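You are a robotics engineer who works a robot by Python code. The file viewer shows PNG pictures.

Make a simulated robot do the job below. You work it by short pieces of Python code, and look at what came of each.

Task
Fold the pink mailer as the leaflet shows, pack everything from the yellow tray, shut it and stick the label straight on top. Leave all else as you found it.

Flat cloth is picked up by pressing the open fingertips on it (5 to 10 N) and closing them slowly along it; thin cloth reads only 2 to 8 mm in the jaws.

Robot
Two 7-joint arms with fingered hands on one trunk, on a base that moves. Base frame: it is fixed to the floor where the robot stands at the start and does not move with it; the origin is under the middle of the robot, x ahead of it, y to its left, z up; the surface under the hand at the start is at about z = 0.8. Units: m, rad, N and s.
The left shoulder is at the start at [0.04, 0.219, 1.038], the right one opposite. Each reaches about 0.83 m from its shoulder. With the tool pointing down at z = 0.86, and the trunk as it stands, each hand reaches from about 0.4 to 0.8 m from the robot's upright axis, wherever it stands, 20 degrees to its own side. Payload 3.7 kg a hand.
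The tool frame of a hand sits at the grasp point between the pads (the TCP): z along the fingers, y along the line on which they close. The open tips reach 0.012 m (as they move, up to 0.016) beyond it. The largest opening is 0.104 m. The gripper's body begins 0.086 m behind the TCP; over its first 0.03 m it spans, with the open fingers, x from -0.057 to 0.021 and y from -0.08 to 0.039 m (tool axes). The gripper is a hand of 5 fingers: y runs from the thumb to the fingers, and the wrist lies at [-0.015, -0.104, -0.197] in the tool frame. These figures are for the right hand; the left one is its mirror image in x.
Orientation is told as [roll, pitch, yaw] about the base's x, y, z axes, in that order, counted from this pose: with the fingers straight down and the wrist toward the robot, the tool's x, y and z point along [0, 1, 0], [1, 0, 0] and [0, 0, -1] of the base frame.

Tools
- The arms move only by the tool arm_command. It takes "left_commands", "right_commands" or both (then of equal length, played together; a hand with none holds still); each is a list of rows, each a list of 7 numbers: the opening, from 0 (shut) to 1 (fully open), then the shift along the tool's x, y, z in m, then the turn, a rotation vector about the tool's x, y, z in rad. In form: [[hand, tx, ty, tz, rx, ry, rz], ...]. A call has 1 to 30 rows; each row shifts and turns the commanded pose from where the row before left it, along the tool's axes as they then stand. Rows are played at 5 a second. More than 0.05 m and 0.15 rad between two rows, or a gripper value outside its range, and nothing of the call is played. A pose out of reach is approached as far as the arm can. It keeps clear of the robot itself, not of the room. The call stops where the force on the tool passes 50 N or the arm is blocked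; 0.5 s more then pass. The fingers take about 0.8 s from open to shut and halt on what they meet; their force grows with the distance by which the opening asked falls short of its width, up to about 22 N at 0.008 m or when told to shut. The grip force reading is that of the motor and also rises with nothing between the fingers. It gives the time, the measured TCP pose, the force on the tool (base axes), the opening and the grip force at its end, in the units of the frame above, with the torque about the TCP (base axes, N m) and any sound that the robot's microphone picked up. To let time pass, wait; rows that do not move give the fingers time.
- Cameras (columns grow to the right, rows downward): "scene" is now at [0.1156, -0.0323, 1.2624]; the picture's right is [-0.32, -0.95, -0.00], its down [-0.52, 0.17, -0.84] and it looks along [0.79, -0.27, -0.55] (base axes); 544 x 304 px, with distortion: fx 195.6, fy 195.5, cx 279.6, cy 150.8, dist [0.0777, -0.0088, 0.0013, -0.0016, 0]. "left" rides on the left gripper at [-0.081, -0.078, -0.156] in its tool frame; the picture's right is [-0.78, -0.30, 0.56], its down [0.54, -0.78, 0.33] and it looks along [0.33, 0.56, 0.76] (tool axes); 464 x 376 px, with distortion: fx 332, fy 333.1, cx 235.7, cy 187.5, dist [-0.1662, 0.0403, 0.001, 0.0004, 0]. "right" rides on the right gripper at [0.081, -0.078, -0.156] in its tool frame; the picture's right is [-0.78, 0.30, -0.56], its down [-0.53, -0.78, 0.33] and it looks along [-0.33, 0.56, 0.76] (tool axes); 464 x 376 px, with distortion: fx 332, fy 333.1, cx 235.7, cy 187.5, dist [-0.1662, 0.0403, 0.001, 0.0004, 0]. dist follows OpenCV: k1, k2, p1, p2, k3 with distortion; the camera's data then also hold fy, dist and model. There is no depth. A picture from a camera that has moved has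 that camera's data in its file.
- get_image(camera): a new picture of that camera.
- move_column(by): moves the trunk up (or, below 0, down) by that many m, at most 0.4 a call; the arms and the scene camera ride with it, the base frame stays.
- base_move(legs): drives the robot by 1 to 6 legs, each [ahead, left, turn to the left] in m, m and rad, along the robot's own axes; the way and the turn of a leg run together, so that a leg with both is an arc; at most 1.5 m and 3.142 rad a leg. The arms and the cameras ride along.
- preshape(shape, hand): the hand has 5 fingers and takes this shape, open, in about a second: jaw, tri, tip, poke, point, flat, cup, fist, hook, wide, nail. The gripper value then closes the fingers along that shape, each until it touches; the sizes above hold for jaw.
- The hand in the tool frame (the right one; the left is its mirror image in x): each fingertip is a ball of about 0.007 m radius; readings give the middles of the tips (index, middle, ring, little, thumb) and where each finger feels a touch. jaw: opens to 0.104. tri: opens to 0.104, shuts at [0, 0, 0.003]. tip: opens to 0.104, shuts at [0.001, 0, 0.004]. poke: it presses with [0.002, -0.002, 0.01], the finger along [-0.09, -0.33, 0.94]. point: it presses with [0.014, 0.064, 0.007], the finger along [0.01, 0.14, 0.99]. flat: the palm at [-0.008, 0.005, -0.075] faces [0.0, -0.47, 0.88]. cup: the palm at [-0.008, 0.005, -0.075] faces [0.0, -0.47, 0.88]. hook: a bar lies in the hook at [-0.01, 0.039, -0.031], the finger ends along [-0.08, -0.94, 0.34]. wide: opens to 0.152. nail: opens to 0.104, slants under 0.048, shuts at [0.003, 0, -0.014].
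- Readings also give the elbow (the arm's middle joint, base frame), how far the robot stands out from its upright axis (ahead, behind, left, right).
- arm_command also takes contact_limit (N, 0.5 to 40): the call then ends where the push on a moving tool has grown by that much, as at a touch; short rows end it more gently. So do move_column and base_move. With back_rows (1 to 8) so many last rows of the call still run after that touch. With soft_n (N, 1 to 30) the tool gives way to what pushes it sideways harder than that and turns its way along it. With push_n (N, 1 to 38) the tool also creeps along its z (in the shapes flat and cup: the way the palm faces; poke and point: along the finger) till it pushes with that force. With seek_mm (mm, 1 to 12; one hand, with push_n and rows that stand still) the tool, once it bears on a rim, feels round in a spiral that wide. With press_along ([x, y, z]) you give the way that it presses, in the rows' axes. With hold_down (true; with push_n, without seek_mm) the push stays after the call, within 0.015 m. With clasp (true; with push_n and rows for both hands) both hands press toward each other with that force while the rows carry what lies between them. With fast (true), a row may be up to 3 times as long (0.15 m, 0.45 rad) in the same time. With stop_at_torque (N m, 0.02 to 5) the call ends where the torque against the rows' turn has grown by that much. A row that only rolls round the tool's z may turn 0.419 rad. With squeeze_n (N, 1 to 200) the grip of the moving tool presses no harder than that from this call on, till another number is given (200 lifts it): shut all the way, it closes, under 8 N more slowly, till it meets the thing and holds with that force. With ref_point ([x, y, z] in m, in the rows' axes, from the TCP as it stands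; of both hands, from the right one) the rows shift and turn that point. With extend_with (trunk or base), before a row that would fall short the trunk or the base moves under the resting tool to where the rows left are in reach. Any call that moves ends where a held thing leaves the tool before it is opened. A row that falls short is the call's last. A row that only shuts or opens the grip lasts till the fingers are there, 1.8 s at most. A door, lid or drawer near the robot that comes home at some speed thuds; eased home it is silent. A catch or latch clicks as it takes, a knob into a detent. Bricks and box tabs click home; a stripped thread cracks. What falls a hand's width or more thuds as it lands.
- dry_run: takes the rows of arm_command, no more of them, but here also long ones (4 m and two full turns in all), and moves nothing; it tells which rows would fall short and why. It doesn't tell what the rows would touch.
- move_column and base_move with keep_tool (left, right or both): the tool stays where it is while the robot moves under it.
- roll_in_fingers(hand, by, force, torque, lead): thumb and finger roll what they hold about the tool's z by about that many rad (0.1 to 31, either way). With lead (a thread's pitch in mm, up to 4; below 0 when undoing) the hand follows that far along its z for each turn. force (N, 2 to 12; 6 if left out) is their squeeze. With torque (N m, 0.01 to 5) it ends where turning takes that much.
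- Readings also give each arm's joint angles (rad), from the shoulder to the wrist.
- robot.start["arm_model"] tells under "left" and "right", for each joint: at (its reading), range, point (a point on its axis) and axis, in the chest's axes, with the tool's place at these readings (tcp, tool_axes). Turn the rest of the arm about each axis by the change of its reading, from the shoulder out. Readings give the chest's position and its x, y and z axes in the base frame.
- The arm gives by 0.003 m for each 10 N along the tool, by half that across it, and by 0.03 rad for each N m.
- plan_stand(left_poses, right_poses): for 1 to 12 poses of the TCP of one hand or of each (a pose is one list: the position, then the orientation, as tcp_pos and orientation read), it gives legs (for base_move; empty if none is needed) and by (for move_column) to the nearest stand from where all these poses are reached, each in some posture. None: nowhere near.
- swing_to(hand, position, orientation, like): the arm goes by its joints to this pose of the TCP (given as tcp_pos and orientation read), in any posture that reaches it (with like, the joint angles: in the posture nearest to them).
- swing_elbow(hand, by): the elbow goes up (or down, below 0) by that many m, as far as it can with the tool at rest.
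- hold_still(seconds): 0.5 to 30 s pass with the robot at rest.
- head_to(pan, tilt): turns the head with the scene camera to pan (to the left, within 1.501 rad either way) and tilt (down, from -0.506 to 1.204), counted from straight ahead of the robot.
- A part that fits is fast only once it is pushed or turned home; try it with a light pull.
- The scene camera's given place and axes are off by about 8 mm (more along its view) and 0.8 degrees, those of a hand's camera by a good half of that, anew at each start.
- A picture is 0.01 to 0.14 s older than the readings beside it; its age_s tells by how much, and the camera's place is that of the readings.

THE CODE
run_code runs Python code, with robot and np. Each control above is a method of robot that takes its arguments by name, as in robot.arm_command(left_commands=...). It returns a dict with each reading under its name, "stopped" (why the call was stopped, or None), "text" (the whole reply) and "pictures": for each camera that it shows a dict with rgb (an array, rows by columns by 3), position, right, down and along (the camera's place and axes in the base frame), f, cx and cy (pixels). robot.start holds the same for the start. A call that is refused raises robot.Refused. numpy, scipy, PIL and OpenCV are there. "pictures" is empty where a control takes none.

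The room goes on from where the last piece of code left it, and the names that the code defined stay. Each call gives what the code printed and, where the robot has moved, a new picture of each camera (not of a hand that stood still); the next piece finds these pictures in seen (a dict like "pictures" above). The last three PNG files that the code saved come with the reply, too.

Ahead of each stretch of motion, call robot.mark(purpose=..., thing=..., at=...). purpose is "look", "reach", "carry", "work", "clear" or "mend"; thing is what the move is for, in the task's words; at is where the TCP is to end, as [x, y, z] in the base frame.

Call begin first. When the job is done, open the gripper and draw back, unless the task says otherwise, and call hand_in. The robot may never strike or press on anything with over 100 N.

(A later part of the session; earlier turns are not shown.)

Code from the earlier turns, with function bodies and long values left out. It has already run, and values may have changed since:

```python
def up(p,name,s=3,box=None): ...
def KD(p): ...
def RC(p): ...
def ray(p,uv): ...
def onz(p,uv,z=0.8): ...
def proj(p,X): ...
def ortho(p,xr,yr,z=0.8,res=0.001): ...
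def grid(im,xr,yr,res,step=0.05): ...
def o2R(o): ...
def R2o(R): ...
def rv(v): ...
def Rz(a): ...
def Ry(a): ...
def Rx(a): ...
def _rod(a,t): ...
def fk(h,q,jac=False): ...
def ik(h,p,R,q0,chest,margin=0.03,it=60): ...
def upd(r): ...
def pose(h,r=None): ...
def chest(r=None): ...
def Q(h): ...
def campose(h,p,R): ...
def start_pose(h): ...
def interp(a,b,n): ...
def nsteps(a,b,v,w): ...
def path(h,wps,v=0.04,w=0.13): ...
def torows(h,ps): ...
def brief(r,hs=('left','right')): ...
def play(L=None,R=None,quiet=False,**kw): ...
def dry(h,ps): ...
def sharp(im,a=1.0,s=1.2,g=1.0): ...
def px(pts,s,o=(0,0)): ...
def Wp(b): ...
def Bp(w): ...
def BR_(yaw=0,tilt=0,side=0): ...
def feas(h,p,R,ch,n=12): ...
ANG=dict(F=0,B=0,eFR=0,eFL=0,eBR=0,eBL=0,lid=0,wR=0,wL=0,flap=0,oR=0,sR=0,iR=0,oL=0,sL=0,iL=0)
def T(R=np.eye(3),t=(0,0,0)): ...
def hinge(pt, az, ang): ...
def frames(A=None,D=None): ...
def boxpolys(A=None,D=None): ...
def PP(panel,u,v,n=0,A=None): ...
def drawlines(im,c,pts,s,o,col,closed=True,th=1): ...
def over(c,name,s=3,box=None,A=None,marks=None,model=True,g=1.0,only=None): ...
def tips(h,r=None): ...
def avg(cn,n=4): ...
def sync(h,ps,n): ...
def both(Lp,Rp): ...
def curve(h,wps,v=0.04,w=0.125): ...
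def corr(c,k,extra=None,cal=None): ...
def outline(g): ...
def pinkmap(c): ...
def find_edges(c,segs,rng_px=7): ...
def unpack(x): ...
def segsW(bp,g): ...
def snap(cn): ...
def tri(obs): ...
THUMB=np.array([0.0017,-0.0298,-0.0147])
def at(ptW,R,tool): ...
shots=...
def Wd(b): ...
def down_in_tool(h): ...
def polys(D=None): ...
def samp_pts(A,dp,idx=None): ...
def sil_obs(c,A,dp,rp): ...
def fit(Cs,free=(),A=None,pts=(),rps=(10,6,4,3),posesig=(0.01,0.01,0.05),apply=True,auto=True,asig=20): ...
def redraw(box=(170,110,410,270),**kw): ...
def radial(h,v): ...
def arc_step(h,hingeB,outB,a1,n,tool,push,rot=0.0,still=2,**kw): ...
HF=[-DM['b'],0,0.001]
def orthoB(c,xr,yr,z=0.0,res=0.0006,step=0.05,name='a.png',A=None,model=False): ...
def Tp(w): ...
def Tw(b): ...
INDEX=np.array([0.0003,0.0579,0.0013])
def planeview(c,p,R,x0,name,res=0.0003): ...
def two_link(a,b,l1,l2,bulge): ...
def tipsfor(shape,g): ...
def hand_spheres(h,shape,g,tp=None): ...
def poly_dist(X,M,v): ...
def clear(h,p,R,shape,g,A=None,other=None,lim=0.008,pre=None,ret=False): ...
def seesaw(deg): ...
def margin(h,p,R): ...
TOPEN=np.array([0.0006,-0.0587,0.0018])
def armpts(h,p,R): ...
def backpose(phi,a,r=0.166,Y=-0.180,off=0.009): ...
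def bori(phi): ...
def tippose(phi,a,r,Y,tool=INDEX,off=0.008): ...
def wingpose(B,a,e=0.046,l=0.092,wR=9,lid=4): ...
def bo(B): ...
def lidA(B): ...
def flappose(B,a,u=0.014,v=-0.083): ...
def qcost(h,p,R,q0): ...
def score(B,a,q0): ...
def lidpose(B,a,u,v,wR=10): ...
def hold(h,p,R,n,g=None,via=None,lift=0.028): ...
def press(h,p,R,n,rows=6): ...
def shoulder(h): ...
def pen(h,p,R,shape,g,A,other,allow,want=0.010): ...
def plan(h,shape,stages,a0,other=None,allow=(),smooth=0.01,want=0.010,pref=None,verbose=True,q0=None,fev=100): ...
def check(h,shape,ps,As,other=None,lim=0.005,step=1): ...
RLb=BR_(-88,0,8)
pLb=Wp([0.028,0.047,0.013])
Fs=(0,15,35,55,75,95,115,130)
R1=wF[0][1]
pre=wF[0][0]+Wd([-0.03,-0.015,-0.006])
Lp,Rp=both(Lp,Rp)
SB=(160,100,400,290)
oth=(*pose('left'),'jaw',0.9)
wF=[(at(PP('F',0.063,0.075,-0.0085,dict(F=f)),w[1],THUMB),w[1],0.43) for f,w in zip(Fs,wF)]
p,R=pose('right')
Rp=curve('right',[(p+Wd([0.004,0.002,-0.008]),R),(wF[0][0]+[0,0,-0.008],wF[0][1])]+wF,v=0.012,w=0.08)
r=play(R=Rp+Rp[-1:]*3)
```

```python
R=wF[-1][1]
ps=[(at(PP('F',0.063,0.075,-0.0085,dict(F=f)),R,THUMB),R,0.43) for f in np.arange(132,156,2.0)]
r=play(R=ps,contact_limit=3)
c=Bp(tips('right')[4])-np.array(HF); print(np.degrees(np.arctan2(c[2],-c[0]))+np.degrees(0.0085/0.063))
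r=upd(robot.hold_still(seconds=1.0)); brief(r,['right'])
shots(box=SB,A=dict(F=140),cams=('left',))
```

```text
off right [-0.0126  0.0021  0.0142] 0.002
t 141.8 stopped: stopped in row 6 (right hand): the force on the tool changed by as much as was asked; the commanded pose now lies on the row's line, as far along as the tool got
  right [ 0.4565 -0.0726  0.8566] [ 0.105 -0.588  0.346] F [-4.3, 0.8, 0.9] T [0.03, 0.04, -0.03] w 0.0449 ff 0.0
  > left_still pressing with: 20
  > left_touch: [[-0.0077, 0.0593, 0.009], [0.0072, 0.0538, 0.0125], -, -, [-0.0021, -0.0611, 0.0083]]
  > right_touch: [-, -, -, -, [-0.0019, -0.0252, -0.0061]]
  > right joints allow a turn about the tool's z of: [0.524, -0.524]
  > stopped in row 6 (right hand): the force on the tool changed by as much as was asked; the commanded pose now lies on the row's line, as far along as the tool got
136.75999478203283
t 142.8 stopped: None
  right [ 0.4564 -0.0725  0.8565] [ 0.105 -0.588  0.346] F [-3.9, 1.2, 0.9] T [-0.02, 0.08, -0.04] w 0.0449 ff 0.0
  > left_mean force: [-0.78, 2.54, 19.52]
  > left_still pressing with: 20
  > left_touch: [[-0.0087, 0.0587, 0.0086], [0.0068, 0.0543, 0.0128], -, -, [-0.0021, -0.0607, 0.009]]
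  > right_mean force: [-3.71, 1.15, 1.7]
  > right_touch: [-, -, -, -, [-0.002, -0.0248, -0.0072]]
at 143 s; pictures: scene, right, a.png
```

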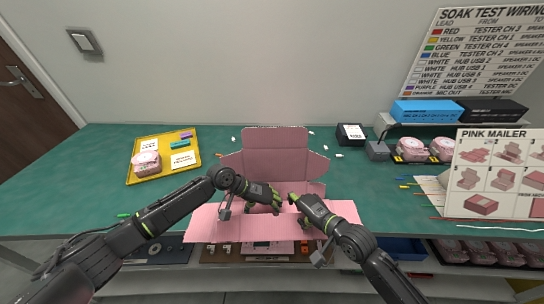

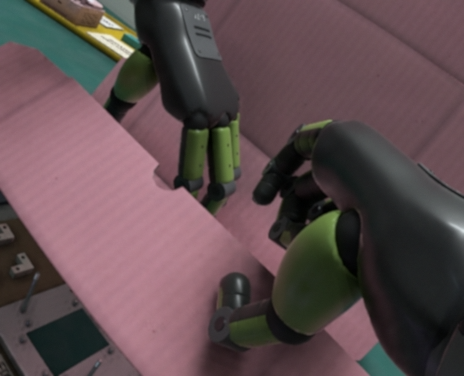

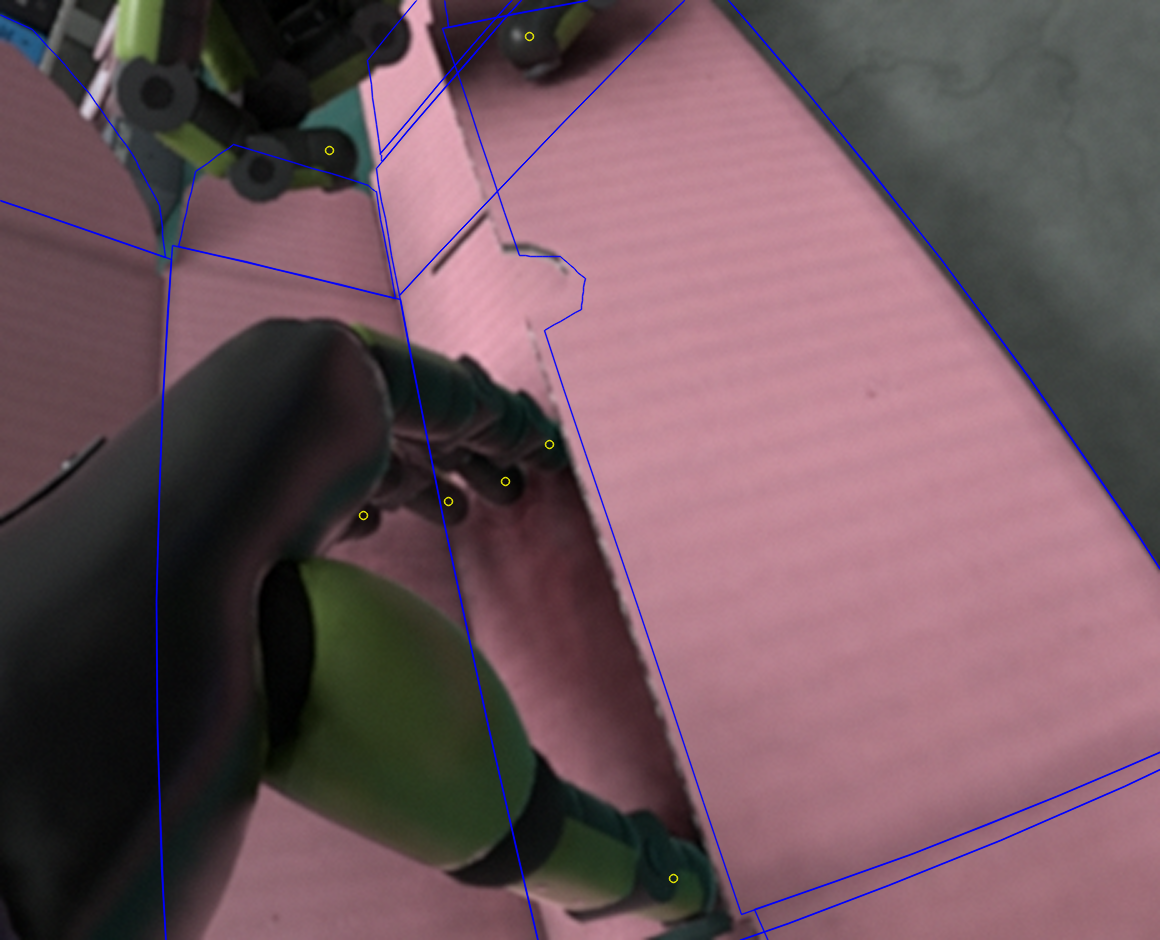

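```python
ANG.update(F=78,B=75,lid=10)
Es=(0,20,45,70,95,118,136)
def earst(k,sg,tool,g,e=0.056,hh=0.035,extra={}):
    return [({k:a,**extra},PP(k,e,sg*hh,-0.0085,{k:a,**extra}),tool,g) for a in Es]
print('front ear, thumb'); wa=plan('right','nail',earst('eFR',-1,TOPEN,1.0),(10,25,0),oth,allow=[('thumb3','eFR-',-0.001),('thumb','eFR',0.001)],want=0.008,smooth=0.01)
print('front ear, index'); wb=plan('right','nail',earst('eFR',-1,INDEX,1.0),(20,30,0),oth,allow=[('index3','eFR-',-0.001),('index','eFR',0.001)],want=0.008,smooth=0.01)
print('back ear, index'); wc=plan('right','nail',earst('eBR',1,INDEX,1.0,extra=dict(eFR=78)),(30,-20,45),oth,allow=[('index3','eBR-',-0.001),('index','eBR',0.001)],want=0.008,smooth=0.01)
```

```text
front ear, thumb
0 [ 9. 28. -1.] ik 0.000 thumb3/eFR- -0, thumb2/eFR- 1
1 [ 9. 29. -1.] ik 0.000 thumb3/eFR- -1, thumb2/eFR- 1
2 [ 9. 31.  0.] ik 0.000 thumb3/eFR- -1, thumb2/eFR- 1
3 [10. 32.  2.] ik 0.000 thumb3/eFR- -1, thumb2/eFR- 1
4 [11. 32.  5.] ik 0.000 thumb3/eFR- -0, thumb2/eFR- 1
5 [12. 31.  8.] ik 0.000 thumb3/eFR- -0, thumb2/eFR- 1
6 [14. 29. 12.] ik 0.000 thumb3/eFR- 0, thumb2/eFR- 1
front ear, index
0 [20. 30.  0.] ik 0.000 index3/eFR- 0, index2/eFR- 7
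1 [20. 30.  0.] ik 0.000 index3/eFR- 0, index2/eFR- 7
2 [20. 30.  0.] ik 0.000 index3/eFR- 0, index2/eFR- 6
3 [20. 30.  0.] ik 0.000 index3/eFR- 0, index2/eFR- 4
4 [21. 30.  1.] ik 0.000 index3/eFR- 1, index2/eFR- 1, index1/eFR- 4
5 [27. 31.  8.] ik 0.000 index3/eFR- 1, index2/eFR- 1, index1/eFR- 1
6 [37. 28. 12.] ik 0.000 index3/eFR- 1, index2/eFR- 1, index1/eFR- 1, middle2/F+ 8, middle2/eFR- 8
back ear, index
0 [ 32. -20.  47.] ik 0.000 index3/eBR- 1, index2/eBR- 3, index1/eBR- 5
1 [ 32. -20.  47.] ik 0.000 index3/eBR- 0, index2/eBR- 6
2 [ 33. -20.  47.] ik 0.000 index3/eBR- 0, index2/eBR- 8
3 [ 33. -20.  47.] ik 0.000 index3/eBR- 0
4 [ 33. -20.  48.] ik 0.000 index3/eBR- 0, index2/eBR- 7
5 [ 33. -20.  48.] ik 0.000 index3/eBR- 0, index2/eBR- 4
6 [ 33. -17.  48.] ik 0.000 index3/eBR- 1, index2/eBR- 3, palm/wR+ 8
at 143 s; pictures: none, as the robot has not moved
```

```python
R=pose('right')[1]
back=[(at(PP('F',0.063,0.075,-0.0085,dict(F=f)),R,THUMB),R,0.43) for f in (115,92,72)]
Rp=curve('right',back+[(wa[0][0]+Wd([-0.014,0,0]),wa[0][1],1.0)],v=0.02,w=0.1)
check('right','nail',Rp[5:],dict(F=78),oth); _=dry('right',Rp+wa)
robot.mark(purpose='reach',thing='front right ear of the pink mailer',at=Rp[-1][0].tolist())
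r=play(R=Rp)
shots(box=SB); _=fit(list(C.values()),['F','B','lid'],rps=(10,6,4,3),posesig=(0.003,0.003,0.01)); redraw(box=SB); print(Bp(tips('right')))
```

```text
row 1 middle2/F+ 5
  row 2 middle2/F+ 5
right every row is in reach
right fingertips at the last pose, as now bent (base frame): [[0.492, -0.09, 0.902], [0.448, -0.107, 0.912], [0.444, -0.124, 0.915], [0.442, -0.137, 0.917], [0.44, -0.091, 0.874]]
  off right [ 0.0015 -0.0021 -0.0025] 0.009
t 146.8 stopped: None
  right [ 0.3891 -0.167   0.862 ] [-0.021 -0.492 -0.06 ] F [-0.3, 0.3, -0.1] T [-0.02, 0.05, -0.01] w 0.0927 ff 0.0
  > left_still pressing with: 20
  > left_touch: [[-0.0093, 0.0589, 0.0093], [0.0064, 0.0541, 0.0108], -, -, [-0.0017, -0.0609, 0.0088]]
  > right joints allow a turn about the tool's z of: [0.349, -5.236]
n [79, 25, 20] rms 0.91 shift(box axes) [ 0.0019 -0.0006] turn 0.93 {'F': (np.float64(76.0), np.float64(0.8)), 'B': (np.float64(75.0), np.float64(0.9)), 'lid': (np.float64(8.6), np.float64(1.2))}
[[-0.0058 -0.1556  0.086 ]
 [-0.0824 -0.175   0.0986]
 [-0.0867 -0.1923  0.1054]
 [-0.089  -0.2043  0.1115]
 [-0.1082 -0.1707  0.0301]]
at 148 s; pictures: scene, right, a.png, b.png, c.png
```

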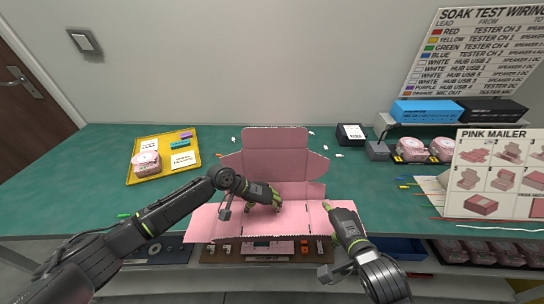

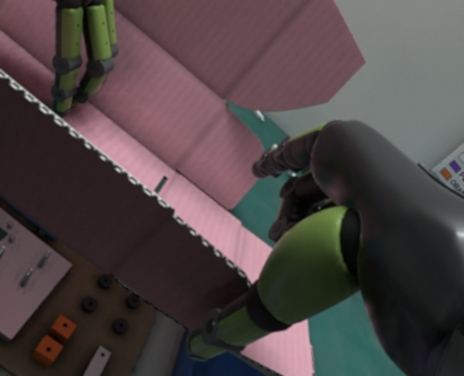

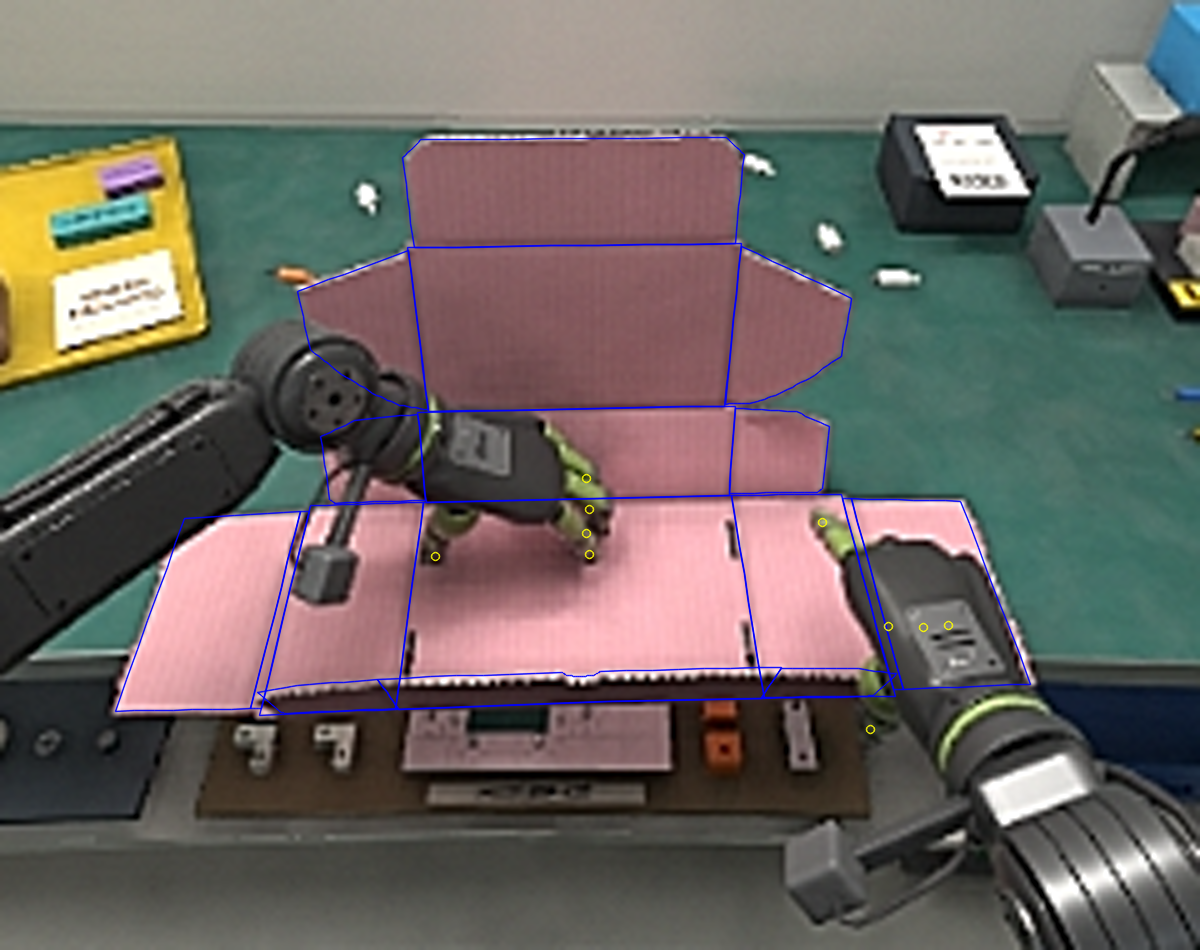

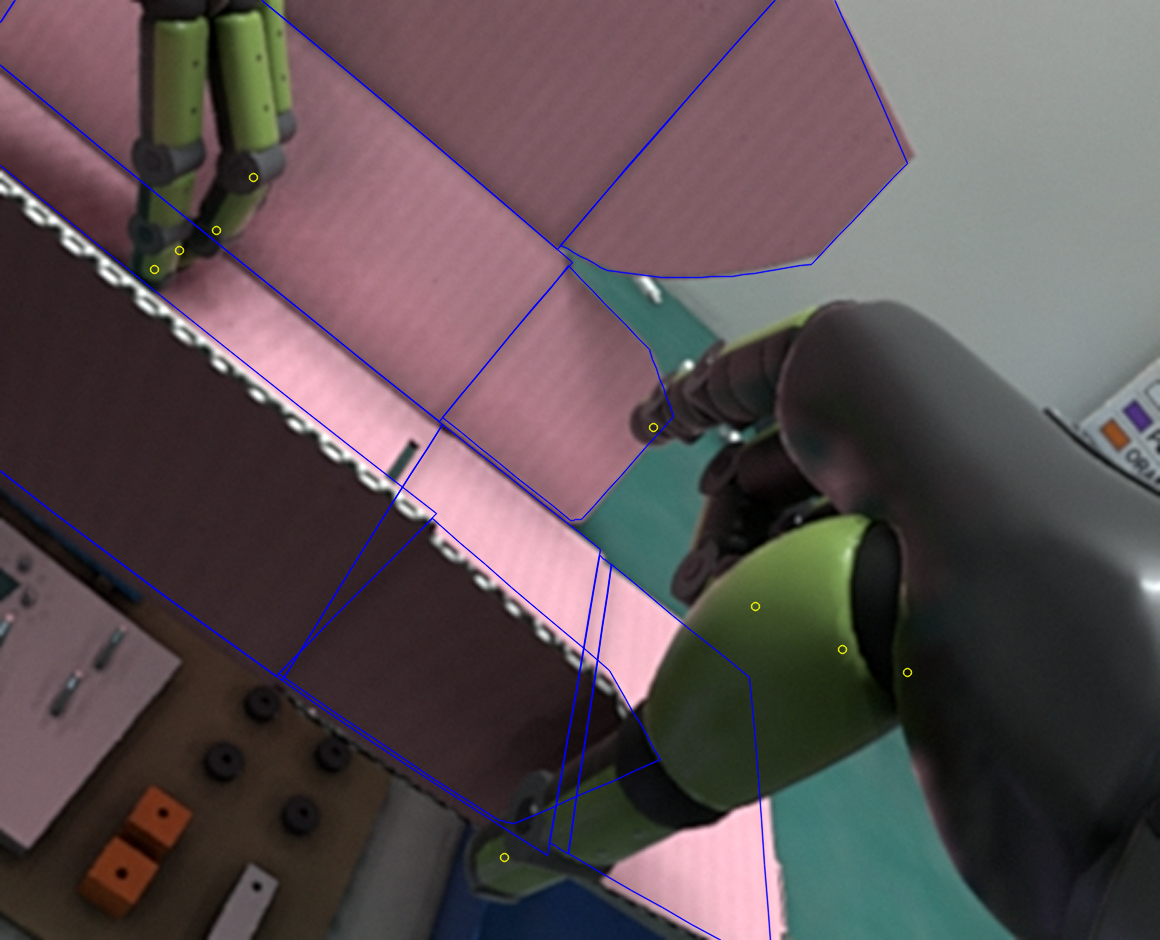

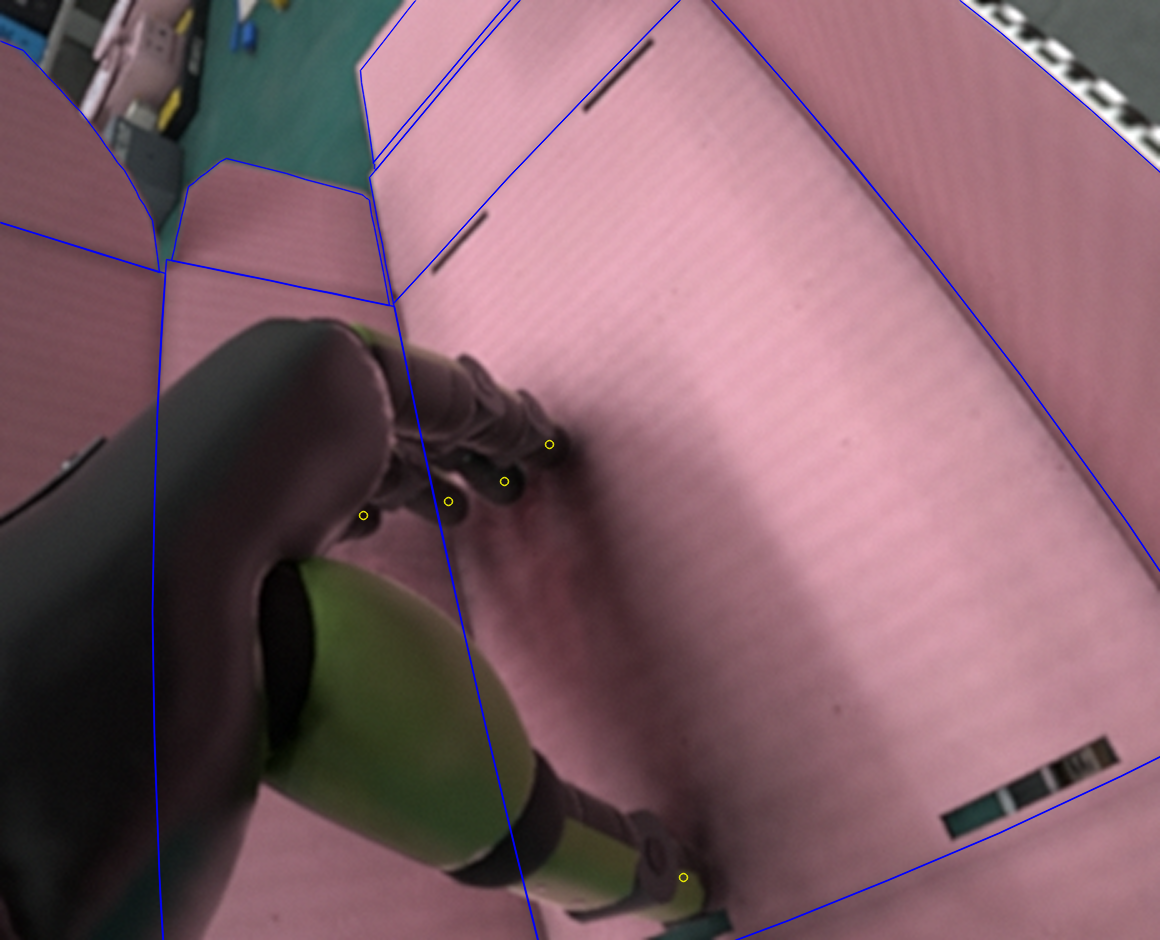

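```python
ANG.update(F=76,B=75,lid=9)
Es2=(0,20,45,70,95,118,141)
wa2=[(at(PP('eFR',0.056,-0.033,-0.0085,dict(eFR=a)),w[1],TOPEN),w[1],1.0) for a,w in zip(Es2,wa)]
print(clear('right',wa2[-1][0],wa2[-1][1],'nail',1,A=dict(eFR=141),other=oth))
Rp=curve('right',wa2,v=0.012,w=0.08)
robot.mark(purpose='work',thing='front right ear of the pink mailer',at=Rp[-1][0].tolist())
r=play(R=Rp+Rp[-1:]*4)
shots(box=SB,A=dict(eFR=138))
```

```text
thumb3/eFR- 0, thumb2/eFR- 1
t 151.7 stopped: None
  right [ 0.472  -0.0849  0.8766] [ 0.198 -0.509  0.02 ] F [-0.3, -0.5, 0.9] T [-0.01, 0.01, 0.04] w 0.0927 ff 0.1
  > left_mean force: [-1.31, 2.64, 20.04]
  > left_still pressing with: 20
  > left_touch: [[-0.0093, 0.059, 0.0089], [0.0063, 0.0541, 0.0111], -, -, [-0.0016, -0.0611, 0.0094]]
  > right_mean force: [0.72, -0.42, 0.38]
  > right_touch: [-, -, -, -, [0.0035, -0.0682, 0.0054]]
  > right joints allow a turn about the tool's z of: [0.349, -5.411]
at 152 s; pictures: scene, right, a.png, b.png, c.png
```

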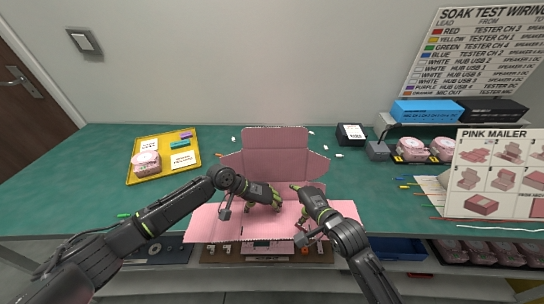

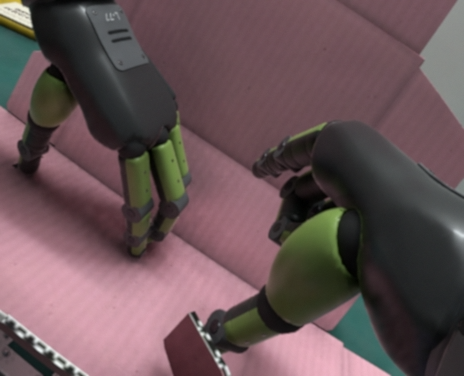

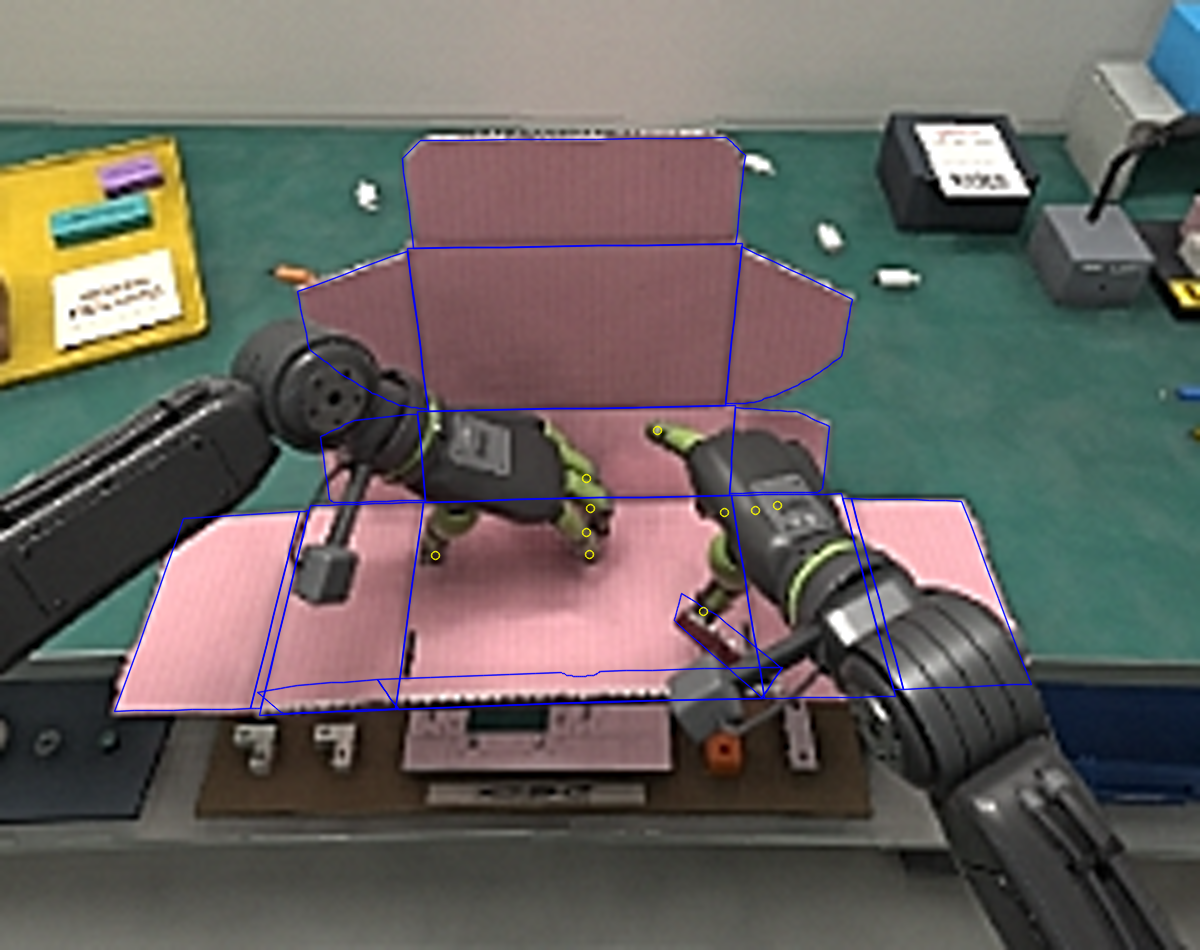

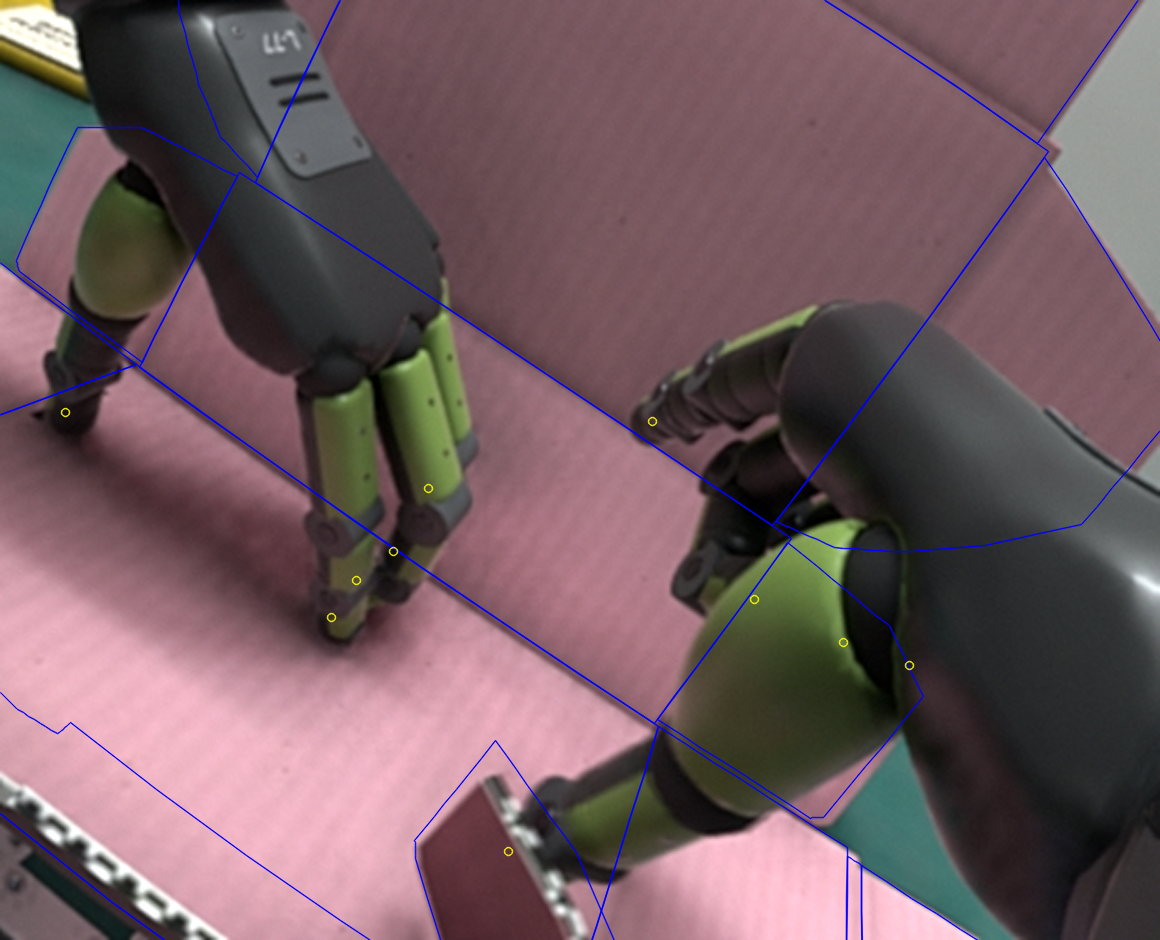

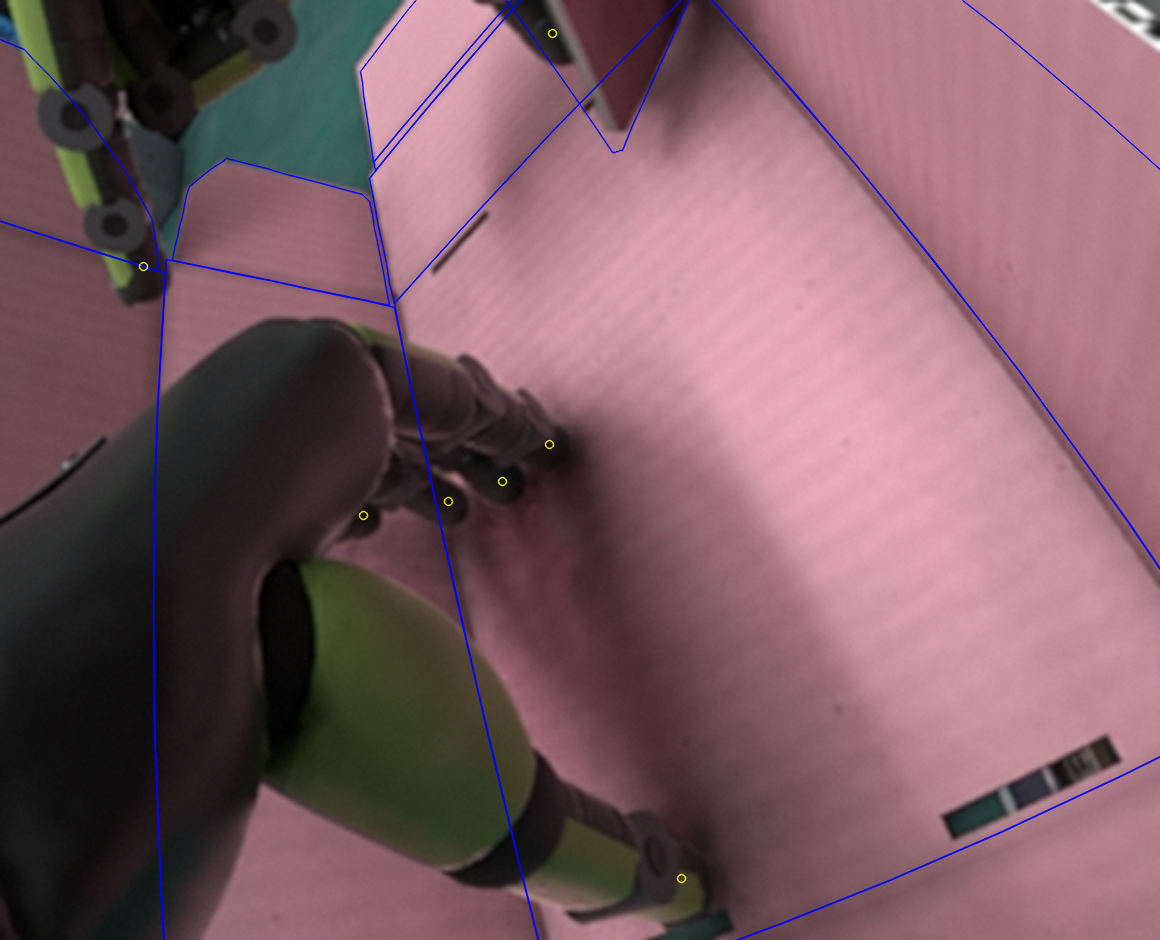

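```python
wc2=[(at(PP('eBR',0.055,0.030,-0.0085,dict(eBR=a)),w[1],INDEX),w[1],1.0) for a,w in zip(Es2,wc)]
s0=wc2[0]
Rp=curve('right',[wa2[4],wa2[3],(wa2[3][0]+Wd([0,-0.04,0.015]),wa2[3][1]),(s0[0]+Wd([-0.03,-0.055,0.02]),s0[1]),(s0[0]+Wd([0.012,-0.04,0.003]),s0[1]),(s0[0]+Wd([0.012,0,0]),s0[1])],v=0.025,w=0.12)
check('right','nail',Rp[4:],dict(eFR=78),oth,lim=0.006); _=dry('right',Rp+wc2); print(len(Rp))
robot.mark(purpose='reach',thing='back right ear of the pink mailer',at=Rp[-1][0].tolist())
r=play(R=Rp)
shots(box=SB); _=fit(list(C.values()),['F','B','lid','eFR'],A=dict(eFR=76),rps=(10,6,4,3),posesig=(0.003,0.003,0.01)); redraw(box=SB); print(Bp(tips('right')))
```

```text
right every row is in reach
right fingertips at the last pose, as now bent (base frame): [[0.505, -0.101, 0.841], [0.472, -0.159, 0.884], [0.473, -0.177, 0.878], [0.475, -0.189, 0.874], [0.401, -0.139, 0.878]]
20
t 159.5 stopped: None
  right [ 0.4931 -0.2235  0.8491] [0.819 0.349 0.336] F [0.2, 0.2, -0.4] T [-0.01, -0.02, -0.03] w 0.0916 ff 0.1
  > left_still pressing with: 20
  > left_touch: [[-0.0094, 0.0595, 0.0086], [0.0061, 0.0544, 0.0108], -, -, [-0.0033, -0.0606, 0.0091]]
  > right joints allow a turn about the tool's z of: [1.745, -0.349]
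n [93, 8, 18] rms 0.95 shift(box axes) [-0.0005  0.0001] turn -0.33 {'F': (np.float64(88.3), np.float64(24.5)), 'B': (np.float64(74.3), np.float64(0.9)), 'lid': (np.float64(9.2), np.float64(1.2)), 'eFR': (np.float64(76.0), np.float64(20.0))}
[[ 0.1031 -0.168   0.0263]
 [ 0.0813 -0.2296  0.0724]
 [ 0.0866 -0.2473  0.0675]
 [ 0.0918 -0.2595  0.0642]
 [ 0.0093 -0.2262  0.0665]]
at 160 s; pictures: scene, right, a.png, b.png, c.png
```

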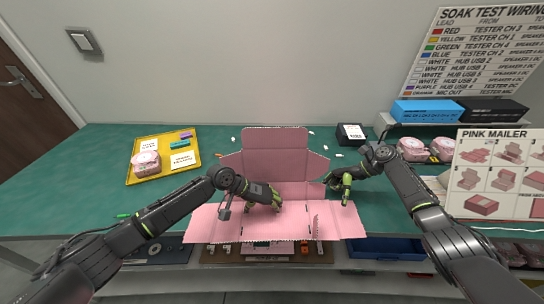

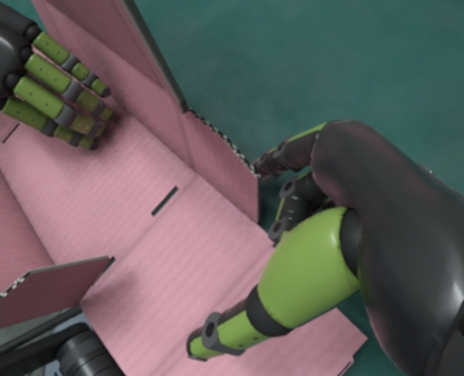

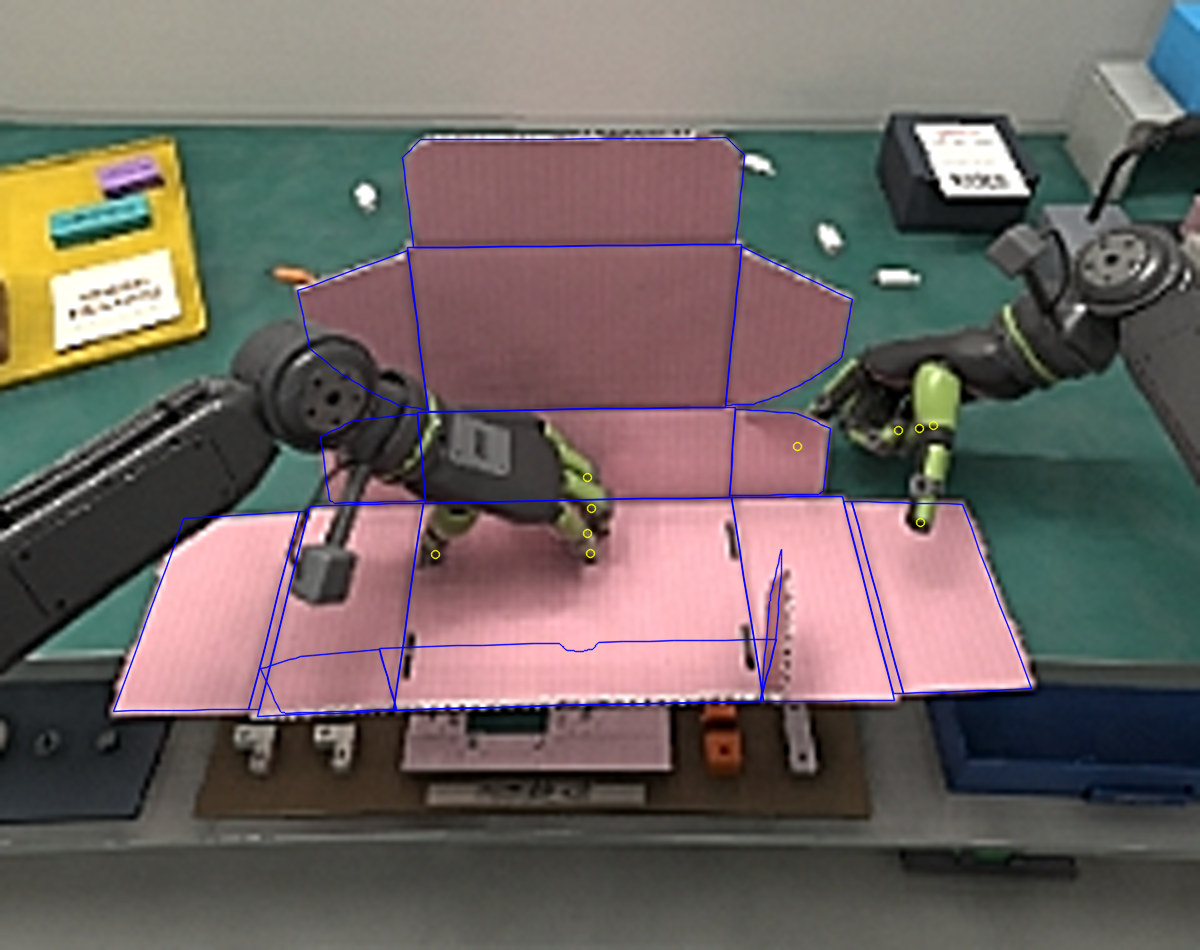

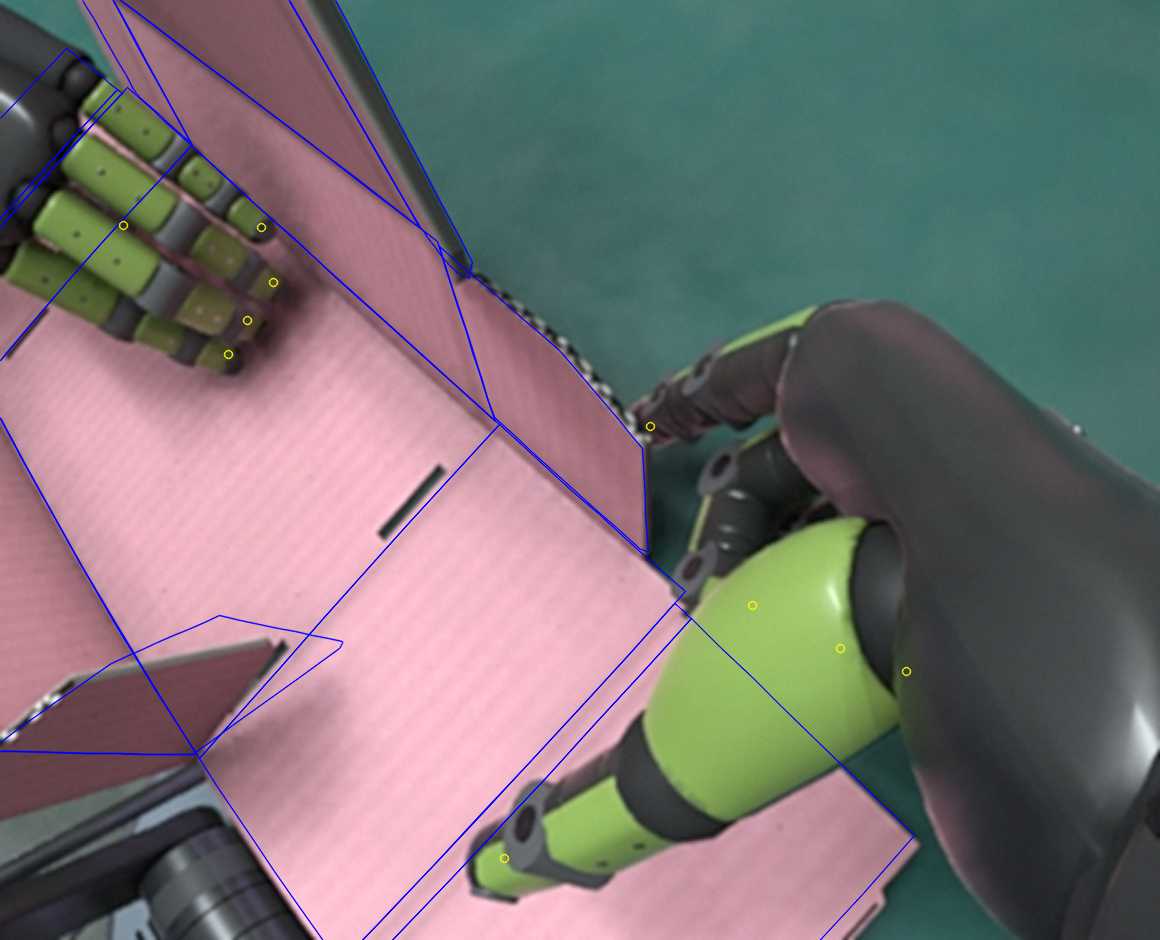

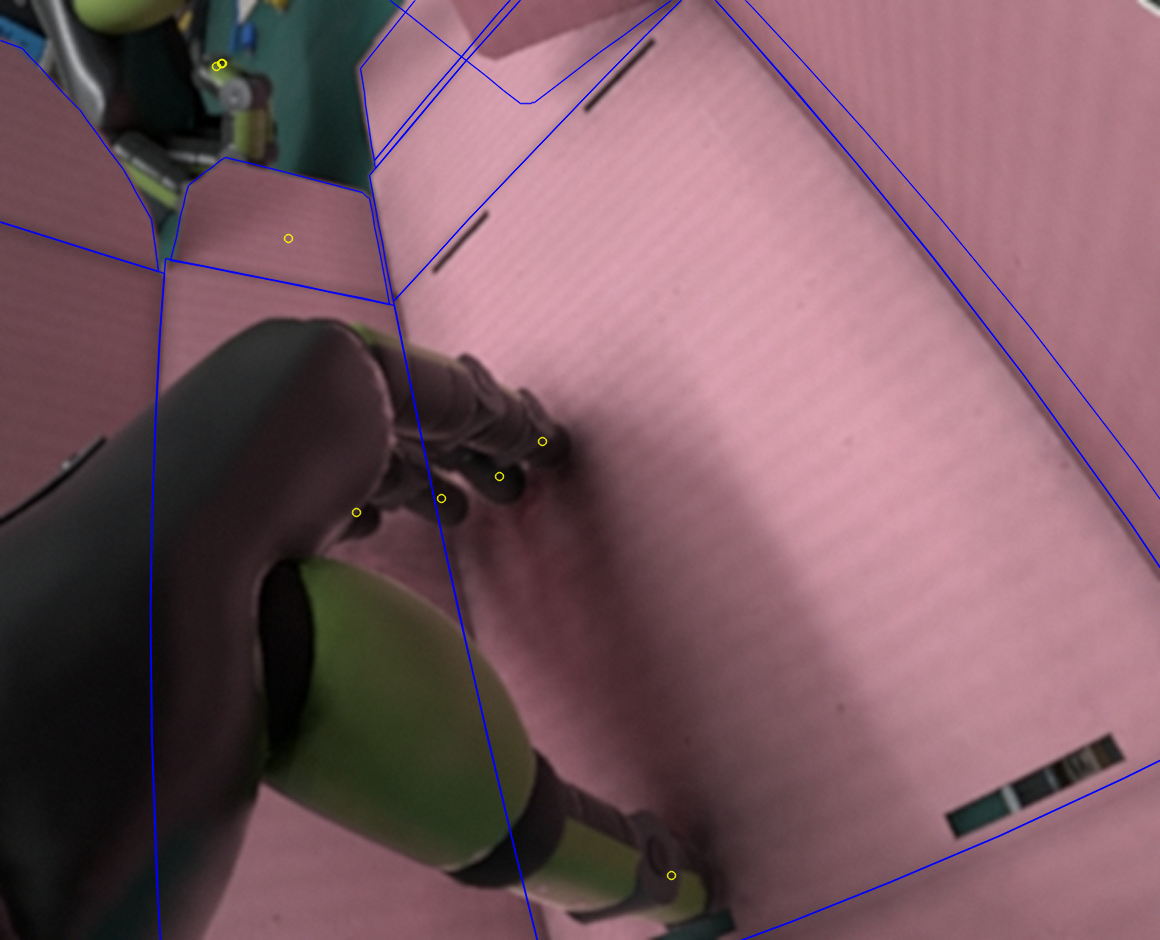

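```python
pts=[(C['right'],'eFR',(0.0705,-0.005),px([[270,641]],2.5)),(C['right'],'eFR',(0.0705,-0.062),px([[72,683]],2.5)),(C['left'],'eFR',(0.0705,-0.005),px([[482,52]],2.5))]
_=fit([],['F','eFR'],A=dict(F=66,eFR=76),pts=pts,auto=False,posesig=(0.001,0.001,0.002))
hs=(0.026,0.026,0.028,0.030,0.026,0.018,0.011)
wc2=[(at(PP('eBR',0.055,hh,-0.0085,dict(eBR=a)),w[1],INDEX),w[1],1.0) for a,w,hh in zip((0,20,45,70,95,118,139),wc,hs)]
for a,w in zip(Es2,wc2): print(a,clear('right',w[0],w[1],'nail',1,A=dict(eBR=a),other=oth))
Rp=curve('right',wc2,v=0.012,w=0.08)
robot.mark(purpose='work',thing='back right ear of the pink mailer',at=Rp[-1][0].tolist())
r=play(R=Rp+Rp[-1:]*4)
shots(box=SB,A=dict(eBR=136))
```

```text
n [] rms 2.14 shift(box axes) [-0.0008  0.0002] turn -0.02 {'F': (np.float64(65.2), np.float64(0.6)), 'eFR': (np.float64(78.8), np.float64(1.0))}
0 index3/eBR- 1, index1/eBR- 2, index2/eBR- 2
20 index3/eBR- 0, index2/eBR- 6
45 index3/eBR- 0, index2/eBR- 8
70 index3/eBR- 0
95 index3/eBR- 0, index2/eBR- 7
118 index3/eBR- 0, index2/eBR- 5
141 index3/eBR- 2, index2/eBR- 4, thumb3/eFR- 6
t 163.9 stopped: None
  right [ 0.4492 -0.1228  0.8421] [0.838 0.299 0.36 ] F [-1.5, -0.6, 1.4] T [0.01, -0.01, -0.02] w 0.0891 ff 0.0
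  > left_mean force: [-2.05, 2.6, 19.19]
  > left_still pressing with: 20
  > left_touch: [[-0.0099, 0.0595, 0.0091], [0.0056, 0.0545, 0.0113], -, -, [-0.003, -0.0605, 0.0077]]
  > right_mean force: [-0.76, -0.12, 0.22]
  > right_touch: [[0.0037, 0.0559, 0.0031], -, -, -, -]
  > right joints allow a turn about the tool's z of: [2.269, -1.047]
at 165 s; pictures: scene, right, a.png, b.png, c.png
```

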